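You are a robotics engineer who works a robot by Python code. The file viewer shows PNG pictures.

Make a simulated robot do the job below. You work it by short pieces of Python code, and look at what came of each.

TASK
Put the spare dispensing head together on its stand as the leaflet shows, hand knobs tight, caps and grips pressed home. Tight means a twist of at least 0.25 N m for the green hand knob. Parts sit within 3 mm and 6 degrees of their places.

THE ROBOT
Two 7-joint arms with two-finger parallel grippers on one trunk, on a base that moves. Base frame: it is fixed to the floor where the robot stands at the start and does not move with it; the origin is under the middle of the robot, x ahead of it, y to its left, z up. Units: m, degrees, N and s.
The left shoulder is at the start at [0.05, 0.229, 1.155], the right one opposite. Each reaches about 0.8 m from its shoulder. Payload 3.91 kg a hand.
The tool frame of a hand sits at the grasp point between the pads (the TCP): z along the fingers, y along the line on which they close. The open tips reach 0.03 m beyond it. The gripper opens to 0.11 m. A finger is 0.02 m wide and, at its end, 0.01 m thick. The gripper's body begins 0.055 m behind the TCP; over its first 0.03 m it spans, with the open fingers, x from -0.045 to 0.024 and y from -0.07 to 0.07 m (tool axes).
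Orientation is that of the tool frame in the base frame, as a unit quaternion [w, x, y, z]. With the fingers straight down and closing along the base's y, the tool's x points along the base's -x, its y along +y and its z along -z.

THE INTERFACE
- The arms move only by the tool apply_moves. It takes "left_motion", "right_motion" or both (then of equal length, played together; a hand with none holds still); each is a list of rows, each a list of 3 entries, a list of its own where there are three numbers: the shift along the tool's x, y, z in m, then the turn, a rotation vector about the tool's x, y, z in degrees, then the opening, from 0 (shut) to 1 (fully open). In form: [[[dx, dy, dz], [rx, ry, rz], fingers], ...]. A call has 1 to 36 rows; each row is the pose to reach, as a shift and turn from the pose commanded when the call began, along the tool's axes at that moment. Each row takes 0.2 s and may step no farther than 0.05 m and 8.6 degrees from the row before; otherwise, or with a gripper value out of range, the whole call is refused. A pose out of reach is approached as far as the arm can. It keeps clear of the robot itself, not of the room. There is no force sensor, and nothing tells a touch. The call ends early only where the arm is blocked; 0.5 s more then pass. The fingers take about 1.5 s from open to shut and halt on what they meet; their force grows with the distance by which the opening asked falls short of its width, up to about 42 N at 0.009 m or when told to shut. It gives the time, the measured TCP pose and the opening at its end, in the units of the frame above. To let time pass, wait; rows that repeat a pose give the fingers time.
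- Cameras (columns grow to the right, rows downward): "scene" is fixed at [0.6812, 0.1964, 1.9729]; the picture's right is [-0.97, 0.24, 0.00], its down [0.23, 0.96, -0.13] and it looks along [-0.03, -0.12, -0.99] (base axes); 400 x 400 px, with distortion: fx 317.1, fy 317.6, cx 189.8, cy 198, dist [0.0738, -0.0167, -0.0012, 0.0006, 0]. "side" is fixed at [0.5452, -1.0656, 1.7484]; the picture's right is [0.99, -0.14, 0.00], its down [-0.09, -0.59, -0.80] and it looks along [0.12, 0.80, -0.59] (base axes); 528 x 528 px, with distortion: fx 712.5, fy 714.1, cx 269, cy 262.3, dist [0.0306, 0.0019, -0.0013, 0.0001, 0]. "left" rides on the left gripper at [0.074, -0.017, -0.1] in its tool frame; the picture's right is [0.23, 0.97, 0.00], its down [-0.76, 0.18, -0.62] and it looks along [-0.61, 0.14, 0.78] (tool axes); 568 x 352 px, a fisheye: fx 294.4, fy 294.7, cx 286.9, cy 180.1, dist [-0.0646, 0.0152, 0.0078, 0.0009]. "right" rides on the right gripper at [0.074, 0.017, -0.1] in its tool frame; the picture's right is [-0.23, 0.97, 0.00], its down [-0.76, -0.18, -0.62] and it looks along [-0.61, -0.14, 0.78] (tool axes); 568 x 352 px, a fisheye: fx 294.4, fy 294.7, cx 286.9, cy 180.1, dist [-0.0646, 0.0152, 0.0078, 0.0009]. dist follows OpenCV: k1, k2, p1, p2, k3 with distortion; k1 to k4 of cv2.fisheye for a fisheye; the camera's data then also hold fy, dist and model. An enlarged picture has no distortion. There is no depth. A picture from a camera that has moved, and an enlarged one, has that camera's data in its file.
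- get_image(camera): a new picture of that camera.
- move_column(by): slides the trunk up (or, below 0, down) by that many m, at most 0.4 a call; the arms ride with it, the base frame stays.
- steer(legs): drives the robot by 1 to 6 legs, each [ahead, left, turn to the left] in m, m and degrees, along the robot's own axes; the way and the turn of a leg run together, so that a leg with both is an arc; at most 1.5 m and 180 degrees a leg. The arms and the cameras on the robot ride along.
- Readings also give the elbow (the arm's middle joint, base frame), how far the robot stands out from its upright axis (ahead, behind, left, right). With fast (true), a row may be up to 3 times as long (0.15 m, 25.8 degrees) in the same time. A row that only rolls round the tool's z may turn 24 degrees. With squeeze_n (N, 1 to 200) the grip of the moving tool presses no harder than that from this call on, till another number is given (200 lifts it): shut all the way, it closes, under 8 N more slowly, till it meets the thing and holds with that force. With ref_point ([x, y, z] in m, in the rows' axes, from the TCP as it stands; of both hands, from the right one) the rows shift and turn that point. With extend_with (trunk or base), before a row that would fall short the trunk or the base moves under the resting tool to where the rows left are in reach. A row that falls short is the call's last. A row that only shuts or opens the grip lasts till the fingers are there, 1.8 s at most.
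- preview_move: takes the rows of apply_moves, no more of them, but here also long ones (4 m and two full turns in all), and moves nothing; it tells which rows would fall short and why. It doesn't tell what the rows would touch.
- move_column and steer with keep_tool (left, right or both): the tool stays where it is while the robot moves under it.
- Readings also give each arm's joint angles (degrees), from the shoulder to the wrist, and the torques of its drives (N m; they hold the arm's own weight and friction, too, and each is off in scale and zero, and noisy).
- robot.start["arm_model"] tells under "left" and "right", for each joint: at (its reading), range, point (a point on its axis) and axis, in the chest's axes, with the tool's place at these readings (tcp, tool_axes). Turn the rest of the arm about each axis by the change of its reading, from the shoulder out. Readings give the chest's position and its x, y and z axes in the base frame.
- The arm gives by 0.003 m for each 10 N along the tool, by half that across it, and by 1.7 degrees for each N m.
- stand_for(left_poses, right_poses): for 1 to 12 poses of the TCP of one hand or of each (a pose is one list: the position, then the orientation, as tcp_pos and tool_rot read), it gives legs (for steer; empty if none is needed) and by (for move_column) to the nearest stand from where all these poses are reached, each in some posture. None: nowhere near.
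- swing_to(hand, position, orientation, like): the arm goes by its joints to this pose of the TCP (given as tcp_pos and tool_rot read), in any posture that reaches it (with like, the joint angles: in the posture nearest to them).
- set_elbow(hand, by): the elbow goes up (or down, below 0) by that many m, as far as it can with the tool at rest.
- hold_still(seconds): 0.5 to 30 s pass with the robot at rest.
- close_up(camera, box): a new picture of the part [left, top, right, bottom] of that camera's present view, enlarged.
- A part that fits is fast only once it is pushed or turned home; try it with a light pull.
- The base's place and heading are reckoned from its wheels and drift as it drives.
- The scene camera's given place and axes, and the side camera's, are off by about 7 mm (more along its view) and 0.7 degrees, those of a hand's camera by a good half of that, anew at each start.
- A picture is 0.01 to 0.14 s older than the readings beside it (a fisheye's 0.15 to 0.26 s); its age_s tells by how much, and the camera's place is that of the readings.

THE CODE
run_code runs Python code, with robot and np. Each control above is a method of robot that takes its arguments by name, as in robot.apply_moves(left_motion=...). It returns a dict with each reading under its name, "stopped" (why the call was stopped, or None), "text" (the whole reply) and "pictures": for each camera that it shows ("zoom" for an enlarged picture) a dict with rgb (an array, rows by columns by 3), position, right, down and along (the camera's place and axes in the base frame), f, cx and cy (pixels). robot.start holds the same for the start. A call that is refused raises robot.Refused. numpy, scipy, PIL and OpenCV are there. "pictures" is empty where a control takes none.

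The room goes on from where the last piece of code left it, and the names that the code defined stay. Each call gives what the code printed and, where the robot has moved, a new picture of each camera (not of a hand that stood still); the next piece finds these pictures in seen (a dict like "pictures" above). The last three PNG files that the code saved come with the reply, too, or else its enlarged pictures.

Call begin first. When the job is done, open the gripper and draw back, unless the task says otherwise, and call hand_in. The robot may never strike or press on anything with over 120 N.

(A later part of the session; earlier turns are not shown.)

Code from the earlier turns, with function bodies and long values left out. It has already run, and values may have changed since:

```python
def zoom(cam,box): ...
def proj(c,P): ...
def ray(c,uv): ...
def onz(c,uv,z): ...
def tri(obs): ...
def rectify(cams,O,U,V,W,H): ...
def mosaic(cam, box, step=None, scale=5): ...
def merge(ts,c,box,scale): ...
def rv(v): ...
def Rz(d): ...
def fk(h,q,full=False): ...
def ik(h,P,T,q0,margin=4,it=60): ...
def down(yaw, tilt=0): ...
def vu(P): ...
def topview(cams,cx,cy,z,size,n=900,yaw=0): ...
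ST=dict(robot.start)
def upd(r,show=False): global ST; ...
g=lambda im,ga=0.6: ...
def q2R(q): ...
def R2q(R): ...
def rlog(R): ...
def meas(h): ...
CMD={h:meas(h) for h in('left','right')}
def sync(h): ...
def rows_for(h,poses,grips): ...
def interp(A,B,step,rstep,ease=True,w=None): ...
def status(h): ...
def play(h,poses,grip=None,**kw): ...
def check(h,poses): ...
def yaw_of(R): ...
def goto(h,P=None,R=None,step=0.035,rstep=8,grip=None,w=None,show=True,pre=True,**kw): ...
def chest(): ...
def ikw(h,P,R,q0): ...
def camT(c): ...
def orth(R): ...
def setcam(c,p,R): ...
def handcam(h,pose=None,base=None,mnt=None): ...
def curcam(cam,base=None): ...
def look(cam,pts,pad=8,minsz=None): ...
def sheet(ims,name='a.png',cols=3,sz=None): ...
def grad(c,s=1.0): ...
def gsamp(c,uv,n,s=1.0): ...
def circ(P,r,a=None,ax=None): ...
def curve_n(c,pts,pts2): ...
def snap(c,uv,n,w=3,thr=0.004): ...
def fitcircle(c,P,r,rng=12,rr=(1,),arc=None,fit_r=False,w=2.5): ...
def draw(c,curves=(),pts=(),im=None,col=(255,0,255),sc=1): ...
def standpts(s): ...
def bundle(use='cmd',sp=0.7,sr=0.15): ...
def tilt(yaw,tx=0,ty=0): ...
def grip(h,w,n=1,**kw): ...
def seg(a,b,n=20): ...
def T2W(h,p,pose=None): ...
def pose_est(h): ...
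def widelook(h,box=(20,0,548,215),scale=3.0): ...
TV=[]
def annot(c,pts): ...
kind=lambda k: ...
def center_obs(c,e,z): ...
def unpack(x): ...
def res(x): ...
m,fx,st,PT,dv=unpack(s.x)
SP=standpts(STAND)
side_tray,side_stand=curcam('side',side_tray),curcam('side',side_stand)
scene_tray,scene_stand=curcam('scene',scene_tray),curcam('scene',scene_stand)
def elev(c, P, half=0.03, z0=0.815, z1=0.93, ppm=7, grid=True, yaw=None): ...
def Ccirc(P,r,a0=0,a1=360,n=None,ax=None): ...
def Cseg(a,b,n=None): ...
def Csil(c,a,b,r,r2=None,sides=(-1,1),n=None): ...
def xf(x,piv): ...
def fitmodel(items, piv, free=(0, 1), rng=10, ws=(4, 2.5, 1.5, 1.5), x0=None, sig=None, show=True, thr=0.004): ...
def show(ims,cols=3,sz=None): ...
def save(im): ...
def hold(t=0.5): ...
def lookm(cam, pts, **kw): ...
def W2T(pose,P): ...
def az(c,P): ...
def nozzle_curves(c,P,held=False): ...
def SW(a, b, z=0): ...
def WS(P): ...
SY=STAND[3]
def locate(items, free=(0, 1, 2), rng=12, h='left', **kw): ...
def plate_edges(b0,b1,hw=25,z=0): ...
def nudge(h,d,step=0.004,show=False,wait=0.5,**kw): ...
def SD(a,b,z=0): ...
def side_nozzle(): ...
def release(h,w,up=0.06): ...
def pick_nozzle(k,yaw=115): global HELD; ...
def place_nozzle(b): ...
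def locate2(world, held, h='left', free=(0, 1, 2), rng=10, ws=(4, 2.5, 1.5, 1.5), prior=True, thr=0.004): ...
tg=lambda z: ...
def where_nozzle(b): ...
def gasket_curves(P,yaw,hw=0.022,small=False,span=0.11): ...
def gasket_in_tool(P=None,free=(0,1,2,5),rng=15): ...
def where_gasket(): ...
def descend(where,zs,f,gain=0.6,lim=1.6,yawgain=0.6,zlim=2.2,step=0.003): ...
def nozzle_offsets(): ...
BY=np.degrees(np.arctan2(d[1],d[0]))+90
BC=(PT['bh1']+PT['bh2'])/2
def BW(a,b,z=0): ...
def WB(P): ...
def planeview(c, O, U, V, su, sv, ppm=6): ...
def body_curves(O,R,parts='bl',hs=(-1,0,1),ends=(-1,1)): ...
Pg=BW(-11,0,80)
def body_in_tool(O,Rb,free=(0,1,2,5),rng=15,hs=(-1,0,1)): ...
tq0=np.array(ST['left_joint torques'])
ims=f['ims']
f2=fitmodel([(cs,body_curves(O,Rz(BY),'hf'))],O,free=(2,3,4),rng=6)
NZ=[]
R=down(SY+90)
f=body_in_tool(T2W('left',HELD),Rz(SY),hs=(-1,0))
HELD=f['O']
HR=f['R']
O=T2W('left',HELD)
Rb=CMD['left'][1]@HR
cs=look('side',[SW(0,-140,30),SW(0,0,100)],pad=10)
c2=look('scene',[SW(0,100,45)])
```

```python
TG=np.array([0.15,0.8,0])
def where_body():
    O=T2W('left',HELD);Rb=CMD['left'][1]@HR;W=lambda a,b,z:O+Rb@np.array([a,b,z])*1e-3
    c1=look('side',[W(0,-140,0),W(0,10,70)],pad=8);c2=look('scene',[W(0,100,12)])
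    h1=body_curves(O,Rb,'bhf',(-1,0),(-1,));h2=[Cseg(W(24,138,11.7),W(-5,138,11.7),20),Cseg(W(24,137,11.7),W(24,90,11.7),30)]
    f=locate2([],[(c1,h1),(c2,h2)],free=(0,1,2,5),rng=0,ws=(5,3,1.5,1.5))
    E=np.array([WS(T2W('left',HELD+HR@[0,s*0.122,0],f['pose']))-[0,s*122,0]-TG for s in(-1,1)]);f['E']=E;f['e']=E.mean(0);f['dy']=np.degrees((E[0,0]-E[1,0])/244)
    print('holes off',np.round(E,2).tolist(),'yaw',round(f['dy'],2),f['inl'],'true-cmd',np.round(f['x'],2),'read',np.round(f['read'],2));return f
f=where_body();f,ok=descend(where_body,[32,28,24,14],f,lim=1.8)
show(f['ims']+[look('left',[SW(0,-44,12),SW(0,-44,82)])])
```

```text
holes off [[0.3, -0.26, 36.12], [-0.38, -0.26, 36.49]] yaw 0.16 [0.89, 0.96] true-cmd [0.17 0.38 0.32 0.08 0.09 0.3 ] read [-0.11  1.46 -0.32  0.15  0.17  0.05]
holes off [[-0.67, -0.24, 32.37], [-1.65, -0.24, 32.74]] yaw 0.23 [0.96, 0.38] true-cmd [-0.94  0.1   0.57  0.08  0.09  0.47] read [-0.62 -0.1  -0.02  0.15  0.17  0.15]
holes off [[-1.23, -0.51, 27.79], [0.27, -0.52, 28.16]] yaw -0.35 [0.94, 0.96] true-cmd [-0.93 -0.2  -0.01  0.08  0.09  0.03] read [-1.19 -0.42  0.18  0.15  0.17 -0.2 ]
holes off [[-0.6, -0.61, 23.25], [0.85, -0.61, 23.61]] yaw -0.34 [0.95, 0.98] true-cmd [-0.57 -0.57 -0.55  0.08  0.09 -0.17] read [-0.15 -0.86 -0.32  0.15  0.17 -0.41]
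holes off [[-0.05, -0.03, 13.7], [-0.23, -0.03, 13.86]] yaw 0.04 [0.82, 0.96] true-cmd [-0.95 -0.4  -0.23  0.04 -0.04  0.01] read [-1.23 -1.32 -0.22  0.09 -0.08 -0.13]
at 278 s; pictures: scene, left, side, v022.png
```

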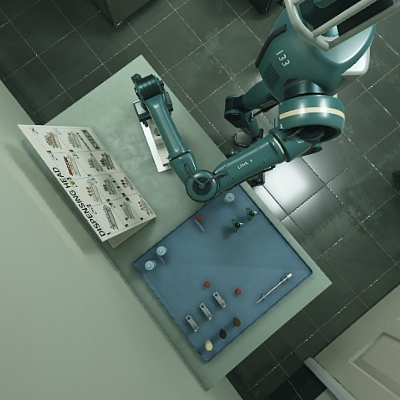

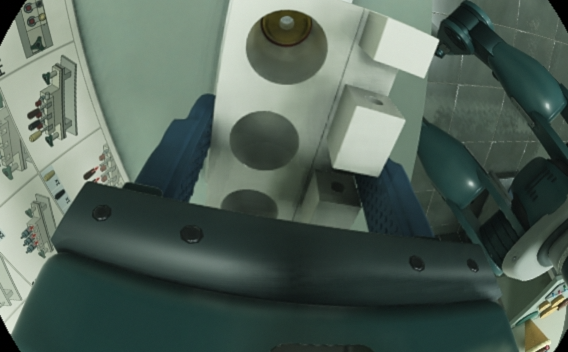

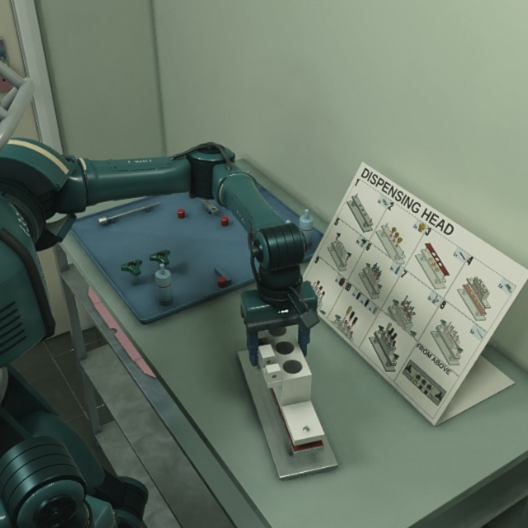

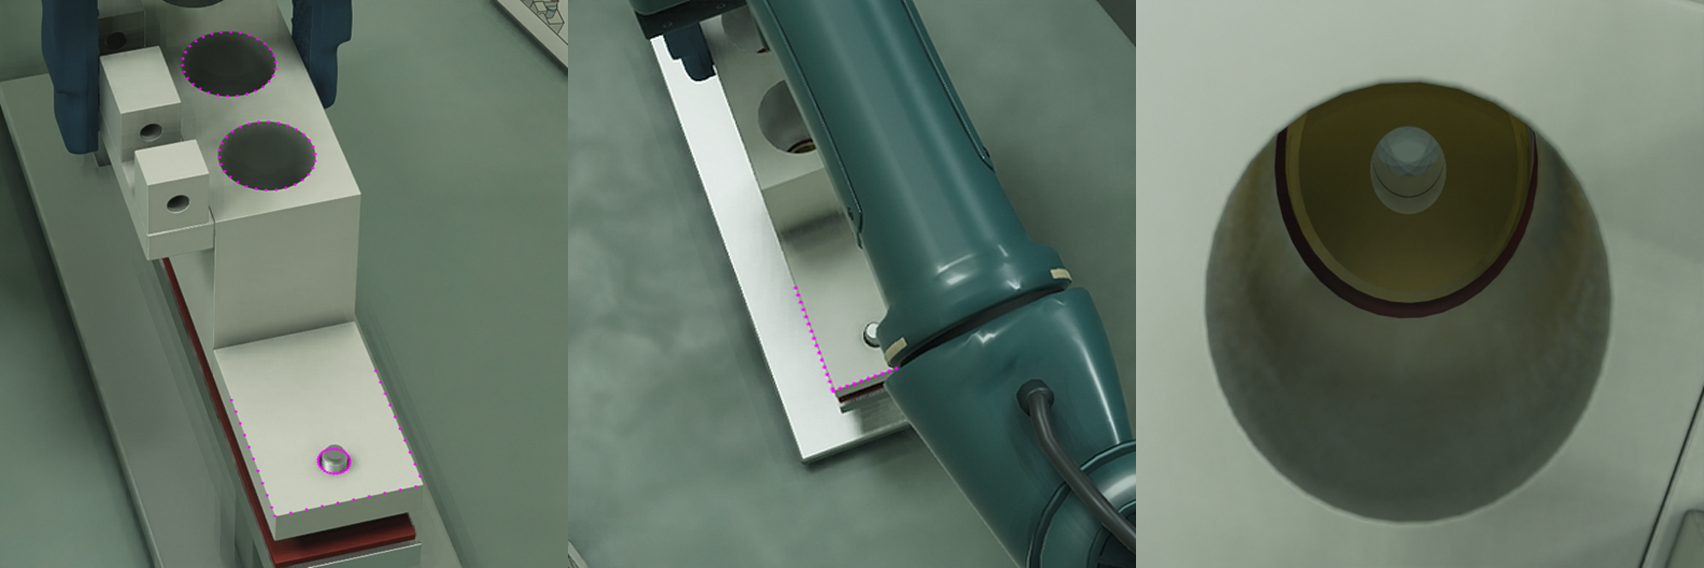

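```python
f,ok=descend(where_body,[11,8,5,2],f,lim=1.8,step=0.002);print(ok,status('left'))
show(f['ims']+[look('side',[SW(0,-130,5)])])
```

```text
holes off [[0.7, -0.18, 9.65], [0.81, -0.18, 9.81]] yaw -0.03 [0.85, 0.98] true-cmd [-0.12 -0.47 -1.28  0.04 -0.04 -0.06] read [-2.01 -0.65  0.28  0.09 -0.08 -0.13]
holes off [[-0.44, 0.21, 7.36], [-0.77, 0.21, 7.52]] yaw 0.08 [0.86, 0.8] true-cmd [-1.05 -0.31 -0.57  0.04 -0.04  0.04] read [-2.35  0.3  -0.82  0.09 -0.08 -0.13]
holes off [[0.38, 0.1, 4.81], [0.22, 0.1, 4.97]] yaw 0.04 [0.88, 0.98] true-cmd [-0.52 -0.23 -0.12  0.04 -0.04  0.  ] read [-1.02 -0.92 -0.32  0.09 -0.08 -0.13]
holes off [[0.62, 0.22, 3.89], [0.14, 0.22, 4.04]] yaw 0.11 [0.87, 0.38] true-cmd [-0.39 -0.04  1.94  0.05 -0.12  0.08] read [ 2.25  0.16  2.18  0.09 -0.24 -0.13]
True left P[ 0.6981 -0.2309  0.9588] dP(mm)[2.2 0.2 2.2] dR[ 0.09 -0.24 -0.13] w=0.0698 q=[81.5, 33.6, -81.0, 97.6, -96.7, 95.1, -5.0]
at 284 s; pictures: scene, left, side, v023.png
```

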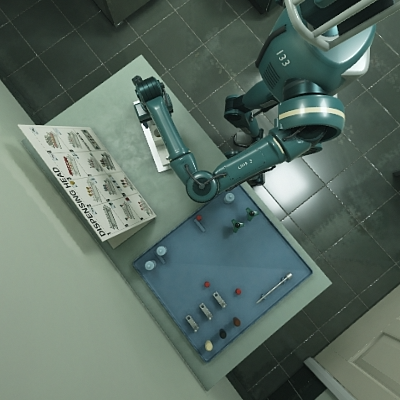

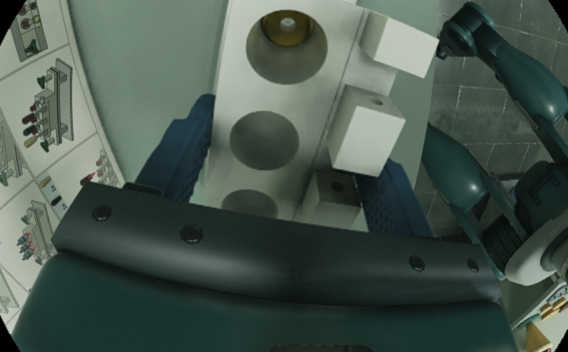

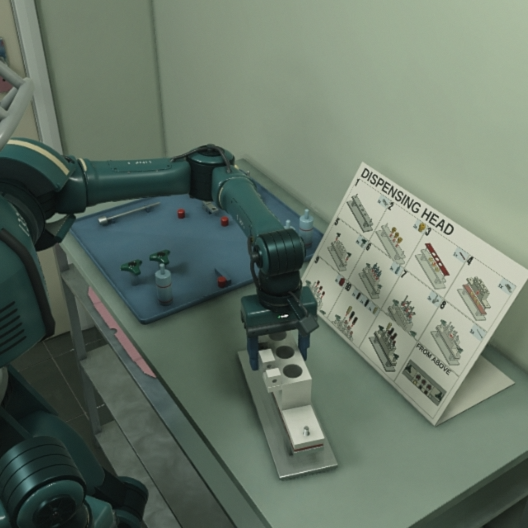

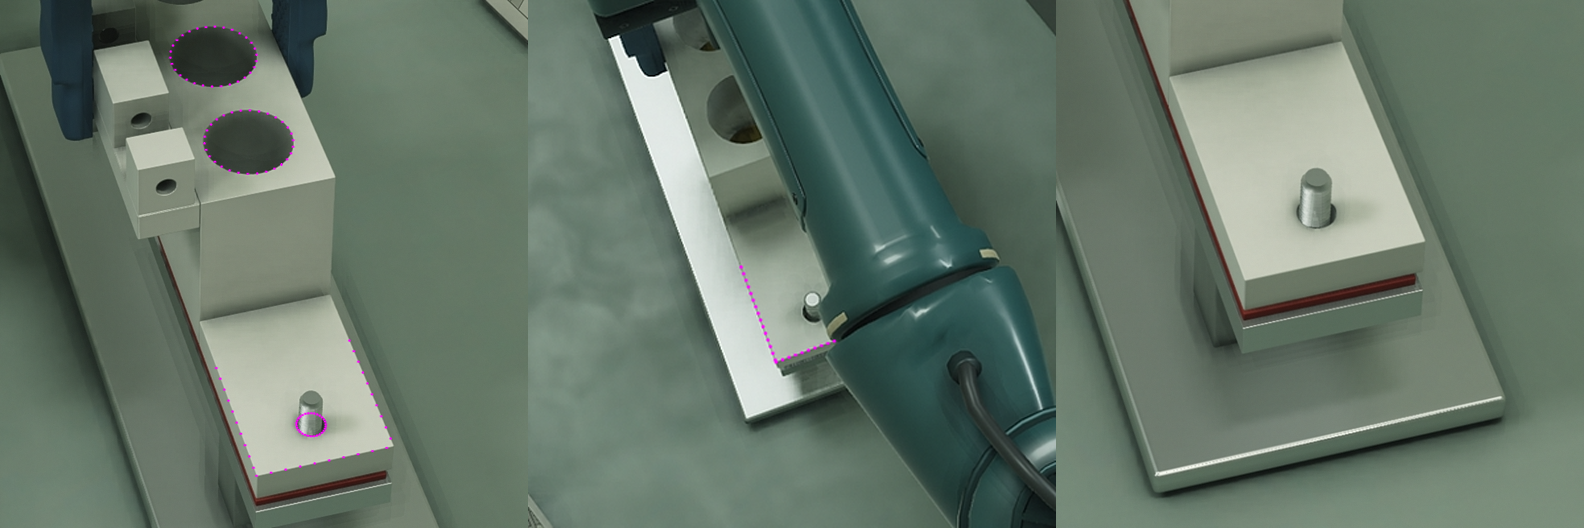

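```python
nudge('left',SD(0,0,1.0));release('left',0.09,0.09);hold()
goto('left',SW(-10,0,165),down(SY+20));hold()
O=SW(0.2,0.8,2.6);Rb=Rz(SY)
ch=lookm('left',[SW(0,-130,15),SW(0,130,15)],pad=15)
cs=look('side',[SW(0,-140,0),SW(0,10,70)],pad=8)
fb=fitmodel([(cs,body_curves(O,Rb,'bhf',(-1,0),(-1,))),(ch,body_curves(O,Rb,'bf'))],O,free=range(6),rng=5);print(WS(fb['P']))
goto('left',SW(-110,-120,75),down(SY,55));hold()
c3=lookm('left',[SW(-24,-130,5)],minsz=80)
show(fb['ims']+[c3,look('side',[SW(0,-130,5)])],cols=2)
```

```text
left P[ 0.6956 -0.2329  1.0407] dP(mm)[-0.8 -0.7  1.3] dR[-0.2  -0.16 -0.31] w=0.0901 q=[90.7, 32.4, -78.0, 95.7, -88.2, 102.2, -74.8]
fit [0.62 0.48 1.26 0.05 0.11 0.05] P [ 0.7071 -0.2297  0.8783] inl 0.75 mad 0.34
[0.8688 1.2087 3.862 ]
left P[ 0.6093 -0.3609  0.9489] dP(mm)[-1.2  1.7 -0.5] dR[-0.18 -0.4  -0.33] w=0.0901 q=[98.7, -6.7, -115.9, 106.7, -127.2, 102.8, -41.4]
at 295 s; pictures: scene, left, side, v024.png
```

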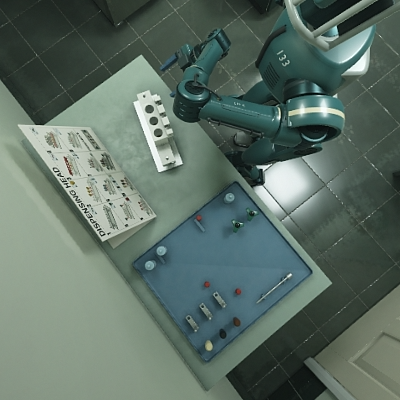

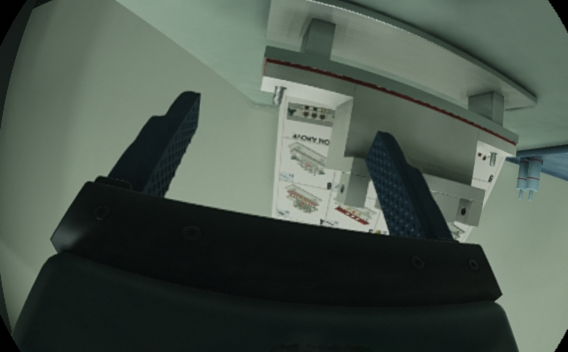

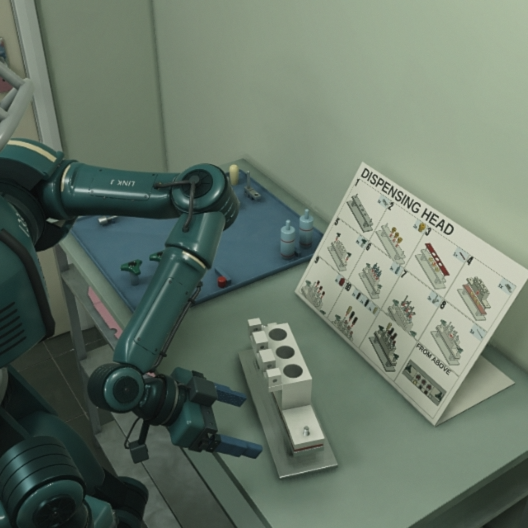

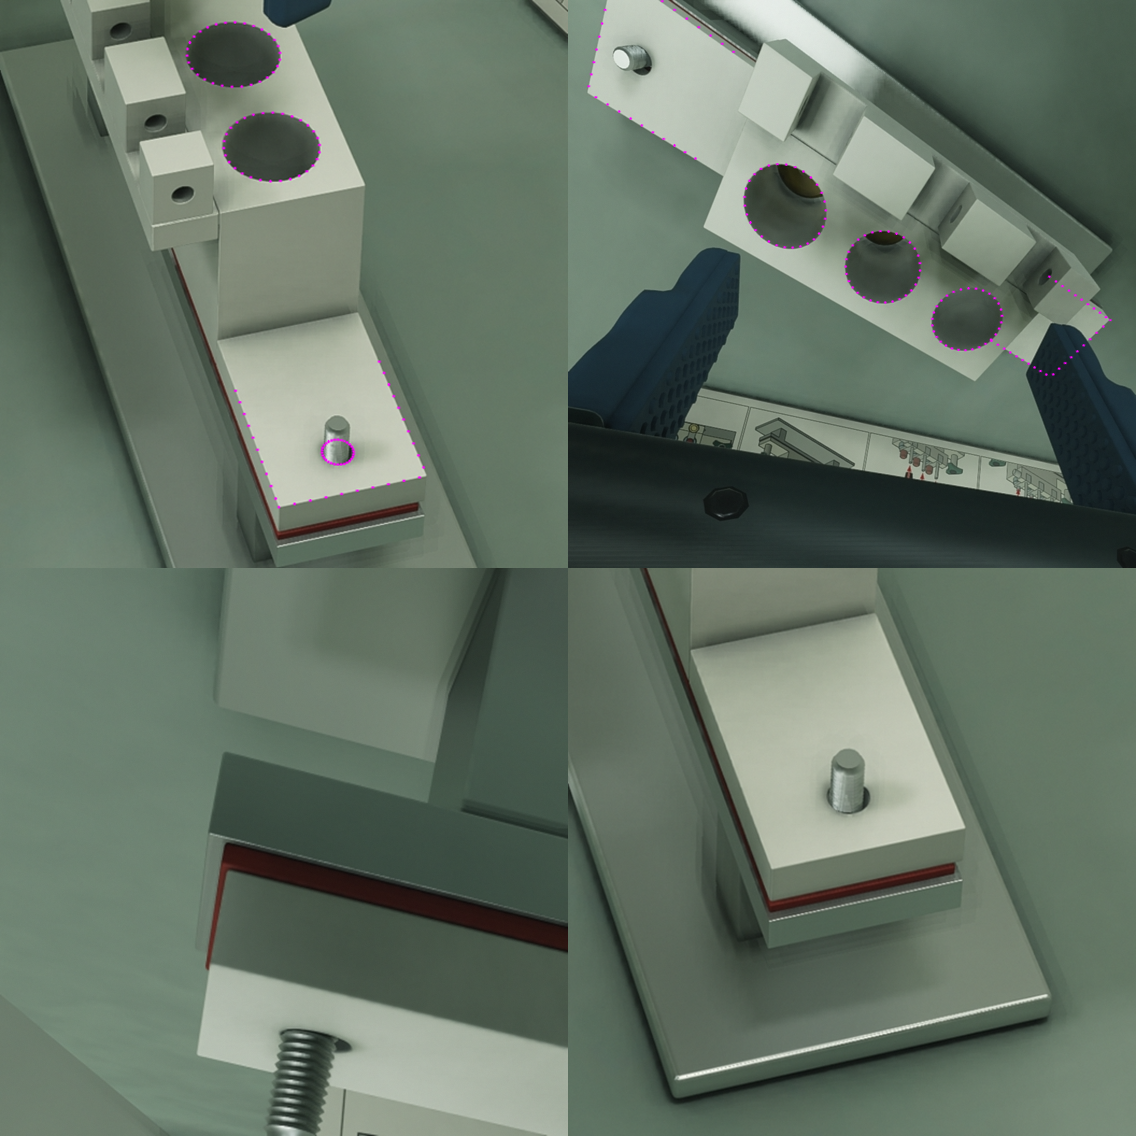

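```python
BO=WS(fb['P']);BO[2]=3.4;print(BO)
goto('left',SW(-110,-100,170),down(SY,30),show=False)
goto('left',[0.64,-0.10,1.07],down(40),show=False)
goto('left',[0.62,0.10,1.04],down(130),show=False)
P=PT['k2'];goto('left',[P[0],P[1],0.96],down(190),grip=0.06/0.11);hold()
ck=lookm('left',[P]);ck1=lookm('left',[PT['k1']])
ex,ey=np.array([1.,0,0]),np.array([0,1.,0])
save(np.vstack([np.hstack([planeview(c,np.r_[PT[k][:2],0.871],ex,ey,(-35,35),(-35,35),ppm=7) for c in cs]) for k,cs in (('k2',(ck,scene_tray,TV[0])),('k1',(ck1,scene_tray,TV[0])))]))
```

```text
[0.8688 1.2087 3.4   ]
left P[0.5122 0.1756 0.959 ] dP(mm)[-0.9  0.3 -1. ] dR[-0.22 -0.13 -0.02] w=0.0599 q=[98.5, 126.4, -96.9, 133.8, -93.5, 93.2, 33.0]
at 305 s; pictures: scene, left, side, v025.png
```

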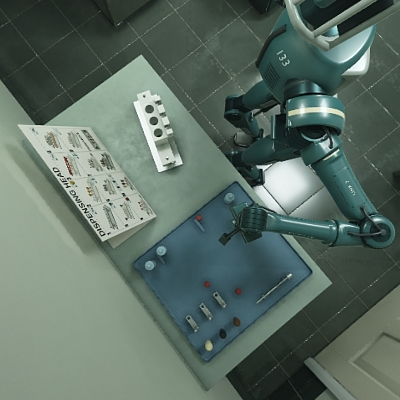

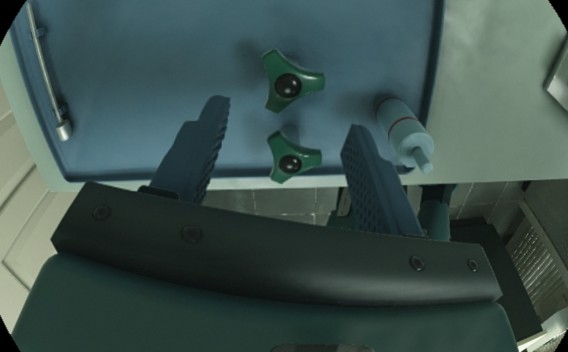

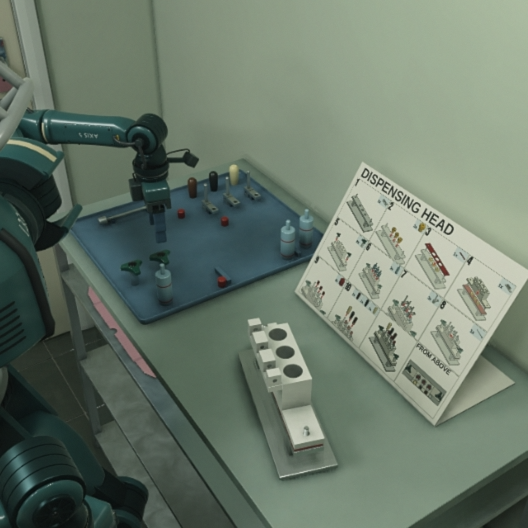

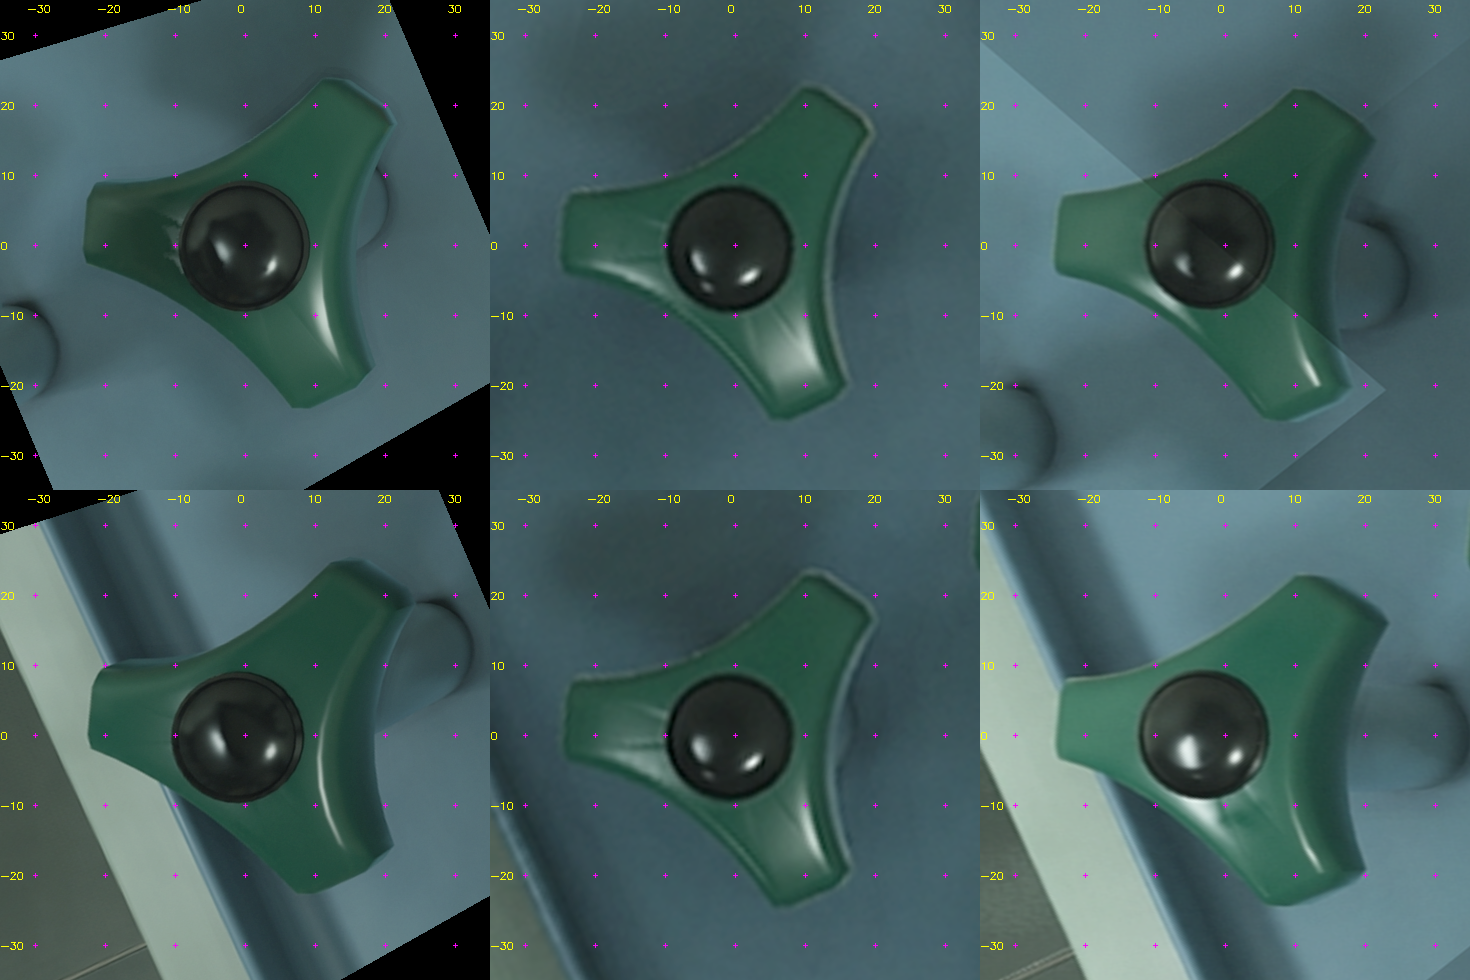

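```python
KN={}
for k,c0 in (('k2',ck),('k1',ck1)):
    P=np.r_[PT[k][:2],0.8745];items=[(c,[Ccirc(P,0.0091)]) for c in (scene_tray,TV[0],side_tray,c0)]
    f=fitmodel(items,P,free=(0,1,2),rng=10);KN[k]=f['P']
    print([round(fitcircle(c,f['P'],0.0091,rng=2,fit_r=True)['r']*1e3,2) for c,_ in items])
def knob_curves(c,P,bottom=True):
    P=np.array(P);a=az(c,P);cu=[Ccirc(P,0.0091)]
    if bottom: cu+=Csil(c,P-[0,0,0.032],P-[0,0,0.047],0.00875)
    return cu
P=KN['k2'];R=down(204.5);Pg=np.r_[P[:2],0.885]+R[:,1]*0.0049
goto('left',Pg+[0,0,0.03],R,grip=0.056/0.11,step=0.015);hold()
c=look('left',[P]);f=fitmodel([(c,knob_curves(c,P,0))],P,rng=15)
goto('left',Pg+np.r_[f['x'][:2]*0.5e-3,0],R,step=0.008);hold()
c=look('left',[P],minsz=130);f=fitmodel([(c,knob_curves(c,P,0))],P,rng=15);print(W2T(CMD['left'],f['P']))
cs=look('side',[P-[0,0,0.02]]);show(f['ims']+[draw(cs,[k[0] for k in knob_curves(cs,P)])])
```

```text
fit [-0.11 -0.45  0.54  0.    0.    0.  ] P [0.513  0.1748 0.875 ] inl 0.75 mad 0.21
[np.float64(9.1), np.float64(9.21), np.float64(9.13), np.float64(9.14)]
fit [ 0.05 -0.03  0.56  0.    0.    0.  ] P [0.454  0.1477 0.8751] inl 0.73 mad 0.26
[np.float64(9.1), np.float64(9.17), np.float64(8.82), np.float64(9.01)]
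left P[0.5123 0.1711 0.9143] dP(mm)[-2.7  0.7 -0.7] dR[-0.02  0.11 -0.26] w=0.0558 q=[98.6, 125.2, -108.1, 133.1, -101.1, 85.4, 48.8]
fit [1.72 0.09 0.   0.   0.   0.  ] P [0.5147 0.1749 0.875 ] inl 0.35 mad 0.35
left P[0.5165 0.1707 0.8856] dP(mm)[0.6 0.3 0.6] dR[-0.14  0.09 -0.26] w=0.0558 q=[97.1, 123.2, -114.0, 131.0, -104.9, 79.2, 49.6]
fit [0.25 0.39 0.   0.   0.   0.  ] P [0.5132 0.1752 0.875 ] inl 0.70 mad 0.46
[-0.0004 -0.0055  0.01  ]
at 309 s; pictures: scene, left, side, v026.png
```

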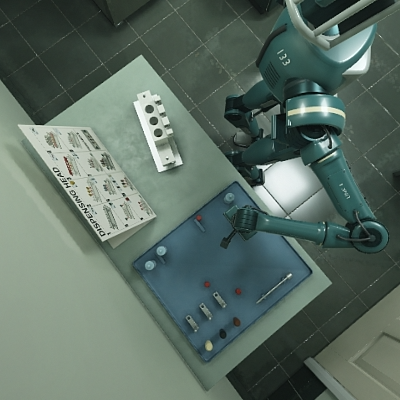

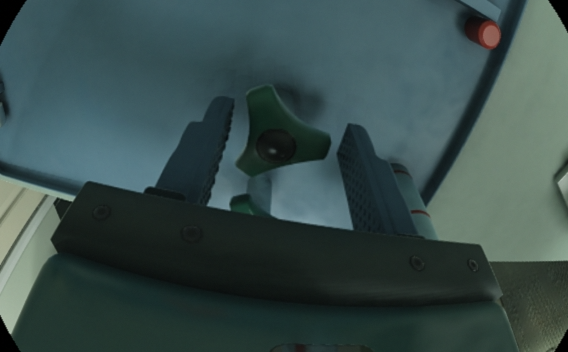

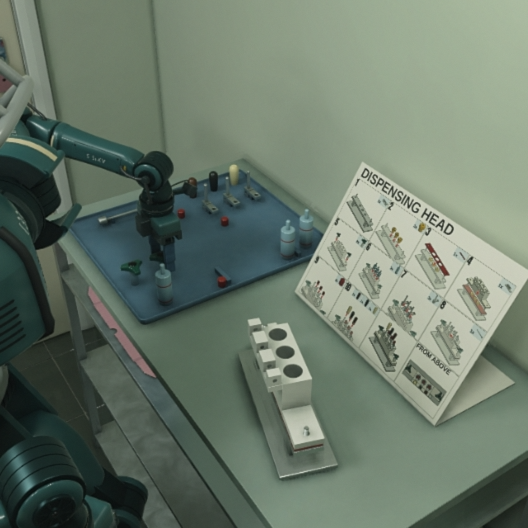

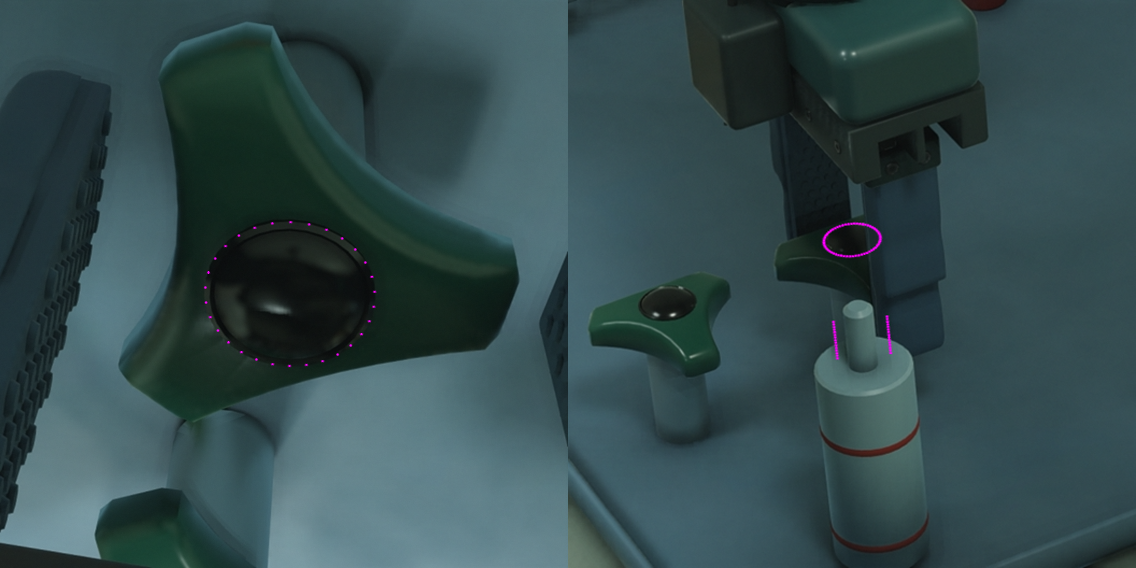

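```python
nudge('left',CMD['left'][1]@[-0.0003,-0.0006,0])
print(grip('left',0.0,squeeze_n=25));hold()
goto('left',CMD['left'][0]+[0,0,0.02],step=0.005,show=False);goto('left',CMD['left'][0]*[1,1,0]+[0,0,1.0],step=0.02)
goto('left',[0.62,0.10,1.03],down(240));goto('left',SW(0,122,160),down(SY+255));hold()
Pn=T2W('left',[-0.0003,-0.0049,0.010])
c=look('left',[Pn],minsz=130);f=fitmodel([(c,knob_curves(c,Pn,0))],Pn,rng=25);print(W2T(CMD['left'],f['P']),ST['left_gripper_width'])
cs=look('side',[Pn-[0,0,0.03]]);Pn=f['P'];show(f['ims']+[draw(cs,[k[0] for k in knob_curves(cs,Pn)]+[circ(Pn-[0,0,0.05],0.00875)]),look('scene',[Pn])])
```

```text
0.041
left P[0.5146 0.1692 1.0004] dP(mm)[-0.7 -1.7  0.4] dR[-0.14  0.09  0.21] w=0.0404 q=[97.5, 124.1, -87.8, 134.1, -87.1, 99.0, 50.3]
left P[0.6184 0.0999 1.0298] dP(mm)[-1.6 -0.1 -0.2] dR[ 0.04  0.16 -0.16] w=0.0404 q=[94.3, 96.4, -82.2, 122.4, -83.8, 100.5, 101.8]
left P[ 0.6925 -0.1096  1.0349] dP(mm)[-0.2  0.2  0.5] dR[ 0.    0.   -0.35] w=0.0404 q=[94.0, 54.6, -83.6, 108.3, -84.9, 98.4, 150.7]
fit [ 0.18 -0.06  0.    0.    0.    0.  ] P [ 0.6879 -0.1094  1.0244] inl 0.57 mad 0.16
[-0.0003 -0.0047  0.01  ] 0.0404
at 320 s; pictures: scene, left, side, v027.png
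```

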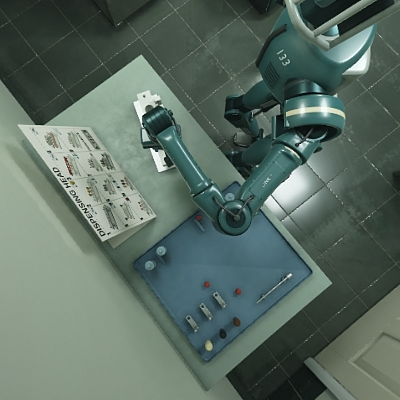

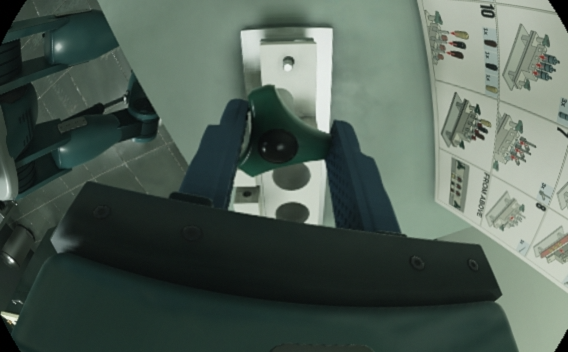

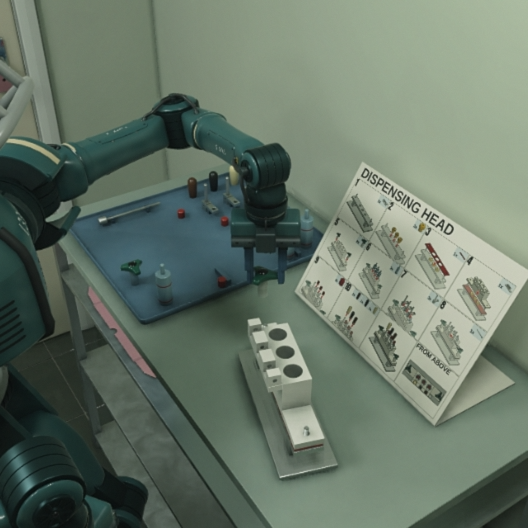

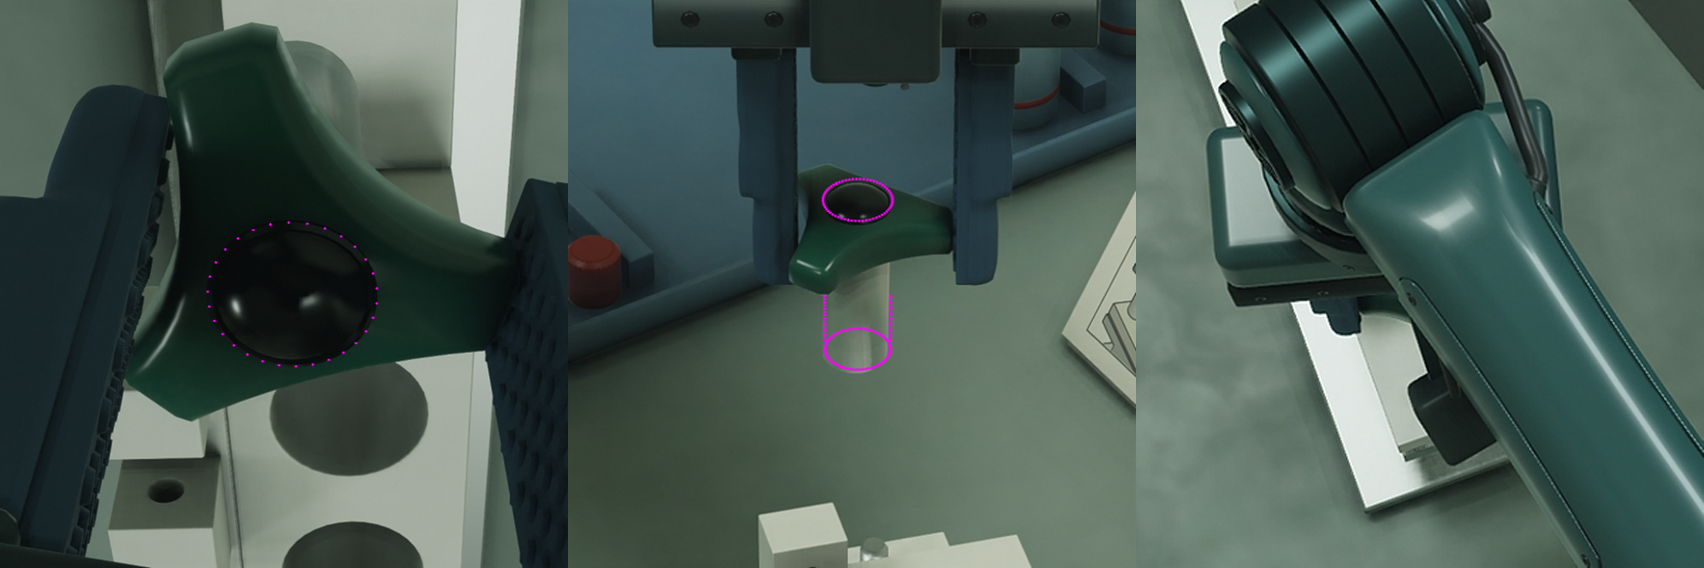

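```python
HELD=np.array([-0.0003,-0.0047,0.0602])
Pb=T2W('left',HELD);a=az(c,Pb);f=fitmodel([(c,[Ccirc(Pb,0.00875,a-70,a+5)]+Csil(c,Pb+[0,0,0.012],Pb+[0,0,0.002],0.00875,sides=(-1,)))],Pb,rng=6,thr=0.002);print(W2T(CMD['left'],f['P']));ims=f['ims']
R=down(SY+255);goto('left',SW(0,122,62)-R@HELD,R,step=0.015);hold()
BOW=SW(*BO);BYAW=SY+0.05
def flange_curves(i,b0=100):
    W=lambda a,b,z:BOW+Rz(BYAW)@np.array([a,b,z])*1e-3
    return [Cseg(W(-23,138*i,11.7),W(23,138*i,11.7),30)]+[Cseg(W(s*24,b0*i,11.7),W(s*24,137*i,11.7),25) for s in(-1,1)]
ch=look('left',[SW(-30,140,15),SW(30,140,15),SW(0,110,15)],pad=10);fl=locate([(ch,flange_curves(1,118))],free=(0,1,2,5));print(fl['x'],fl['inl'])
ch2=handcam('left',fl['pose'],ch);fs=fitmodel([(ch2,[Ccirc(SP[4],0.00295)])],SP[4],rng=8);print('stud',WS(fs['P']))
show(ims+fl['ims']+fs['ims'])
```

```text
fit [-0.84  0.11  0.    0.    0.    0.  ] P [ 0.6871 -0.1093  0.9742] inl 0.73 mad 0.24
[-0.0003 -0.0055  0.0602]
left P[ 0.6955 -0.1106  0.9958] dP(mm)[-1.9 -0.4 -0.8] dR[ 0.16 -0.01  0.13] w=0.0404 q=[89.9, 54.9, -85.4, 108.4, -88.8, 94.4, 150.6]
[ 1.3595  0.1318 -0.5324  0.      0.     -0.1413] 0.9375
fit [-0.18  0.15  0.    0.    0.    0.  ] P [ 0.6925 -0.1096  0.9044] inl 1.00 mad 0.30
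stud [ -0.1646 122.1737  30.    ]
at 322 s; pictures: scene, left, side, v028.png
```

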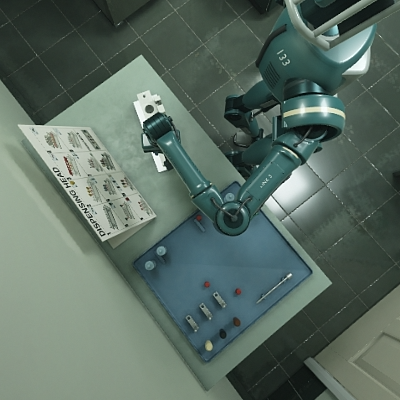

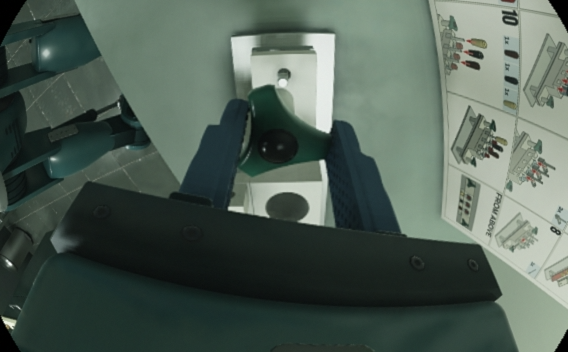

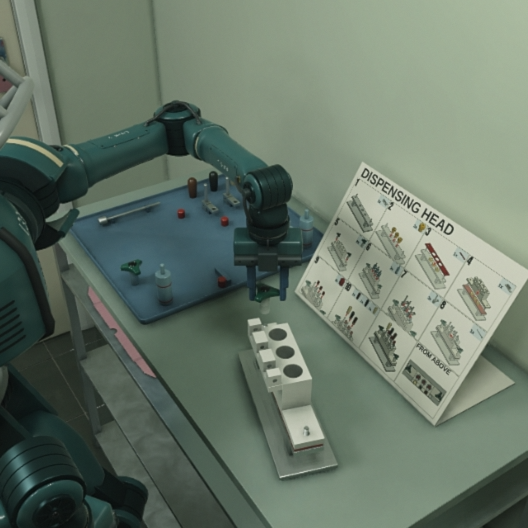

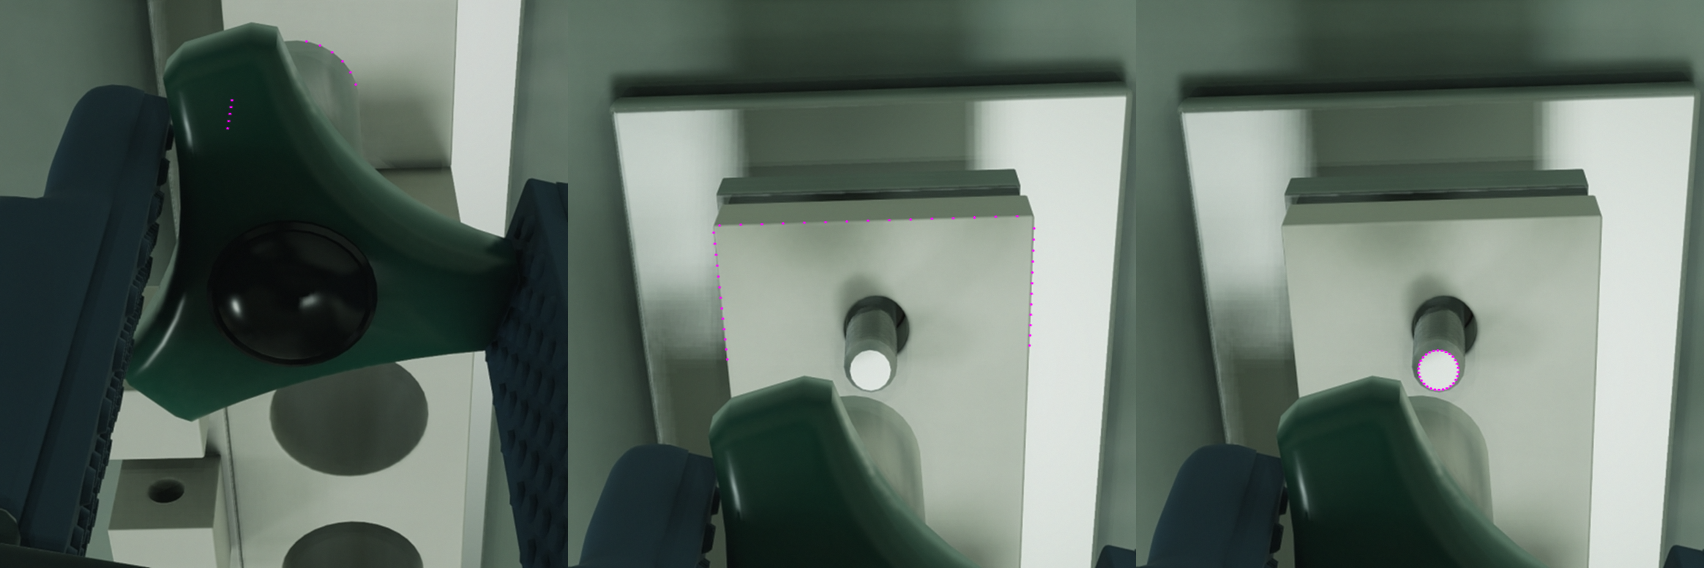

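```python
HELD=np.array([-0.0003,-0.0048,0.0602]);SI=1;TG=np.array([-0.1,122.1,0])
def where_knob():
    Pc=T2W('left',HELD-[0,0,0.05]);cs=look('side',[Pc-[0,0,0.025]])
    ch=look('left',[SW(-30,140*SI,15),SW(30,140*SI,15),SW(0,110*SI,15)],pad=10)
    f=locate2([(ch,flange_curves(SI,122))],[(cs,knob_curves(cs,Pc))],free=(0,1,2,5),rng=10)
    f['e']=WS(T2W('left',HELD,f['pose']))-TG
    print('knob foot',np.round(f['e'],2),f['inl'],'true-cmd',np.round(f['x'][:3],2),'read',np.round(f['read'][:3],2),ST['left_joint torques']);return f
goto('left',SW(0,122,35)-R@HELD,R,step=0.008);hold();f=where_knob()
f,ok=descend(where_knob,[32,29.5,27,24.5,22,19.5,17],f,lim=1.8,zlim=1.7,step=0.002);show(f['ims'])
```

```text
left P[ 0.6961 -0.1104  0.971 ] dP(mm)[-1.4 -0.2  1.4] dR[ 0.16 -0.01  0.13] w=0.0404 q=[88.0, 55.0, -87.6, 108.5, -91.0, 91.2, 150.5]
knob foot [-1.2  -0.28 34.78] [0.61, 0.67] true-cmd [-1.27 -0.41 -0.22] read [-1.45 -0.18  1.  ] [12.4, 0.92, 5.78, 0.51, -0.05, 0.01, 0.02]
knob foot [-0.94 -0.17 32.18] [0.74, 0.51] true-cmd [-1.73 -0.51  0.18] read [-2.05 -1.53  0.5 ] [12.45, 0.73, 5.69, 0.3, -0.07, 0.0, 0.02]
knob foot [ 0.88 -0.75 28.78] [0.66, 0.63] true-cmd [-0.41 -1.05 -0.72] read [ 0.4 -1.  -1.2] [12.68, 0.22, 5.79, 0.27, -0.11, -0.05, 0.03]
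knob foot [ 0.05  0.13 27.52] [0.75, 0.58] true-cmd [-0.79 -0.61  0.52] read [-0.43 -1.48  0.8 ] [12.0, 0.51, 5.4, 0.58, 0.04, 0.05, 0.0]
knob foot [-0.03  0.11 24.59] [0.84, 0.59] true-cmd [-0.81 -0.61  0.09] read [-1.3 -1.   0.6] [12.37, 0.71, 5.78, 0.38, -0.06, 0.04, 0.0]
knob foot [ 0.08  0.08 22.03] [0.71, 0.5] true-cmd [-0.73 -0.57  0.03] read [-1.83 -1.54  0.6 ] [12.68, 0.47, 5.39, 0.26, -0.06, -0.02, 0.0]
knob foot [ 0.32  0.03 19.28] [0.71, 0.59] true-cmd [-0.56 -0.49 -0.21] read [-0.39 -0.19  0.8 ] [12.14, 0.51, 5.82, 0.38, 0.04, -0.03, 0.04]
knob foot [ 0.28  0.02 19.22] [0.72, 0.6] true-cmd [-0.37 -0.52  2.22] read [-0.2  -0.25  3.3 ] [10.57, -0.58, 4.8, 0.8, 0.16, -0.61, 0.07]
HALT
at 332 s; pictures: scene, left, side, v029.png
```

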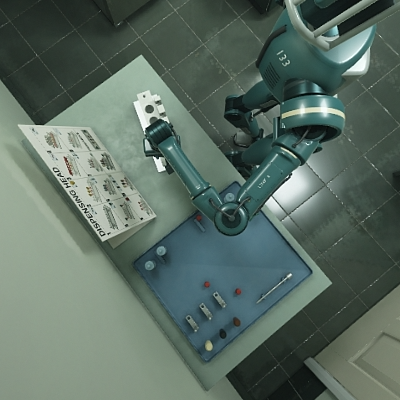

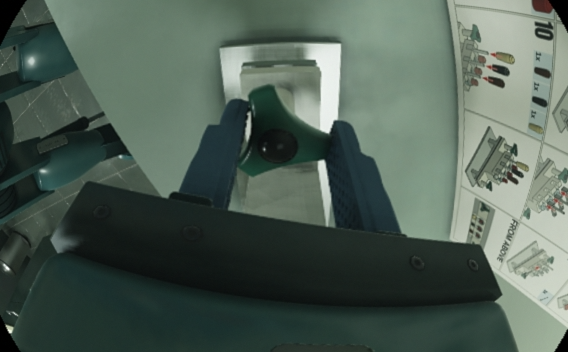

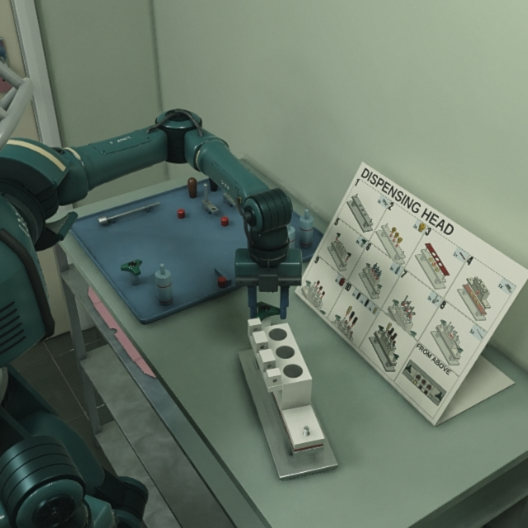

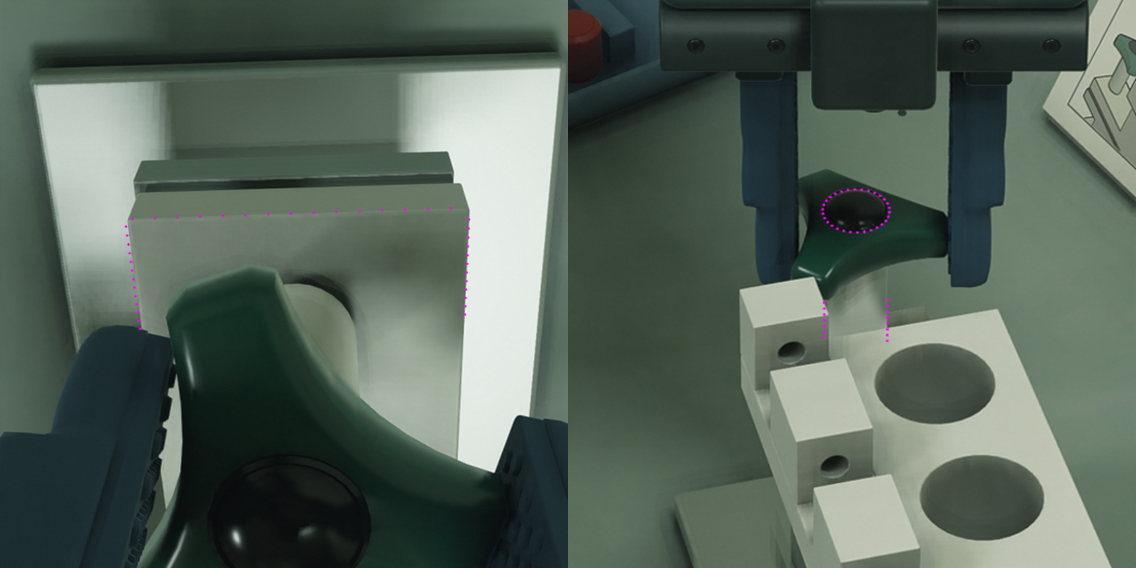

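```python
def turn(deg,dz=0,h='left',rs=7.5):
    P,R=CMD[h];ax=P+R@HELD;n=max(1,int(np.ceil(abs(deg)/rs)));ps=[]
    for i in range(1,n+1):
        Rn=Rz(deg*i/n)@R;ps.append((ax+[0,0,dz*1e-3*i/n]-Rn@HELD,Rn))
    play(h,ps)
def tstate():
    P,R=meas('left');return dict(z=WS(P+R@HELD)[2],zc=WS(T2W('left',HELD))[2],lag=np.degrees(rlog(R@CMD['left'][1].T))[2],t7=ST['left_joint torques'][6],q7=ST['left_joint angles'][6],w=ST['left_gripper_width'],dxy=np.round((P-CMD['left'][0])[:2]*1e3,1))
def screw(total,stepdeg=15,tmax=0.2,press=1.8):
    global TURNED
    done=0;zs=[]
    while done<total:
        s=tstate();zs.append(s['z']);zz=np.mean(zs[-3:]);dz=float(np.clip(zz-press-s['zc'],-0.5,0.3))
        if s['q7']-stepdeg<-168: print('wrist end');return 'end'
        turn(-stepdeg,dz);done+=stepdeg;TURNED+=stepdeg;s=tstate()
        print('%4d z %.1f zc %.1f lag %.2f t7 %.2f q7 %.0f w %.4f'%(TURNED,s['z'],s['zc'],s['lag'],s['t7'],s['q7'],s['w']),s['dxy'])
        if abs(s['t7'])>tmax: return 'torque'
    return 'done'
TURNED=0;grip('left',0.0,squeeze_n=40)
print(screw(180));Pc=T2W('left',HELD-[0,0,0.05]);show([look('left',[Pc],minsz=200),look('side',[Pc-[0,0,0.025]])])
```

```text
15 z 18.6 zc 17.3 lag 0.15 t7 0.05 q7 135 w 0.0404 [-0.5 -1.1]
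  30 z 21.0 zc 17.6 lag 0.11 t7 -0.03 q7 121 w 0.0404 [-0.9 -1.3]
  45 z 18.9 zc 17.9 lag -0.07 t7 -0.02 q7 106 w 0.0404 [-0.2 -1. ]
  60 z 17.9 zc 17.7 lag 0.02 t7 0.05 q7 91 w 0.0404 [-0.  -0.4]
  75 z 19.6 zc 17.5 lag 0.11 t7 0.07 q7 76 w 0.0404 [-0.9 -0.4]
  90 z 18.1 zc 17.0 lag -0.04 t7 -0.02 q7 61 w 0.0404 [ 0. -1.]
 105 z 18.6 zc 16.7 lag 0.14 t7 -0.05 q7 47 w 0.0404 [-0.9 -1.5]
 120 z 19.4 zc 17.0 lag 0.03 t7 0.00 q7 32 w 0.0404 [-0.3 -1.7]
 135 z 19.1 zc 16.9 lag 0.08 t7 -0.03 q7 17 w 0.0404 [-0.8 -0.7]
 150 z 18.3 zc 17.2 lag -0.08 t7 -0.06 q7 2 w 0.0404 [-0.8 -0.3]
 165 z 17.2 zc 17.1 lag 0.14 t7 -0.02 q7 -13 w 0.0404 [-0.5 -0.5]
 180 z 19.1 zc 16.6 lag -0.03 t7 -0.03 q7 -29 w 0.0404 [-0.5  0. ]
done
at 342 s; pictures: scene, left, side, v030.png
```

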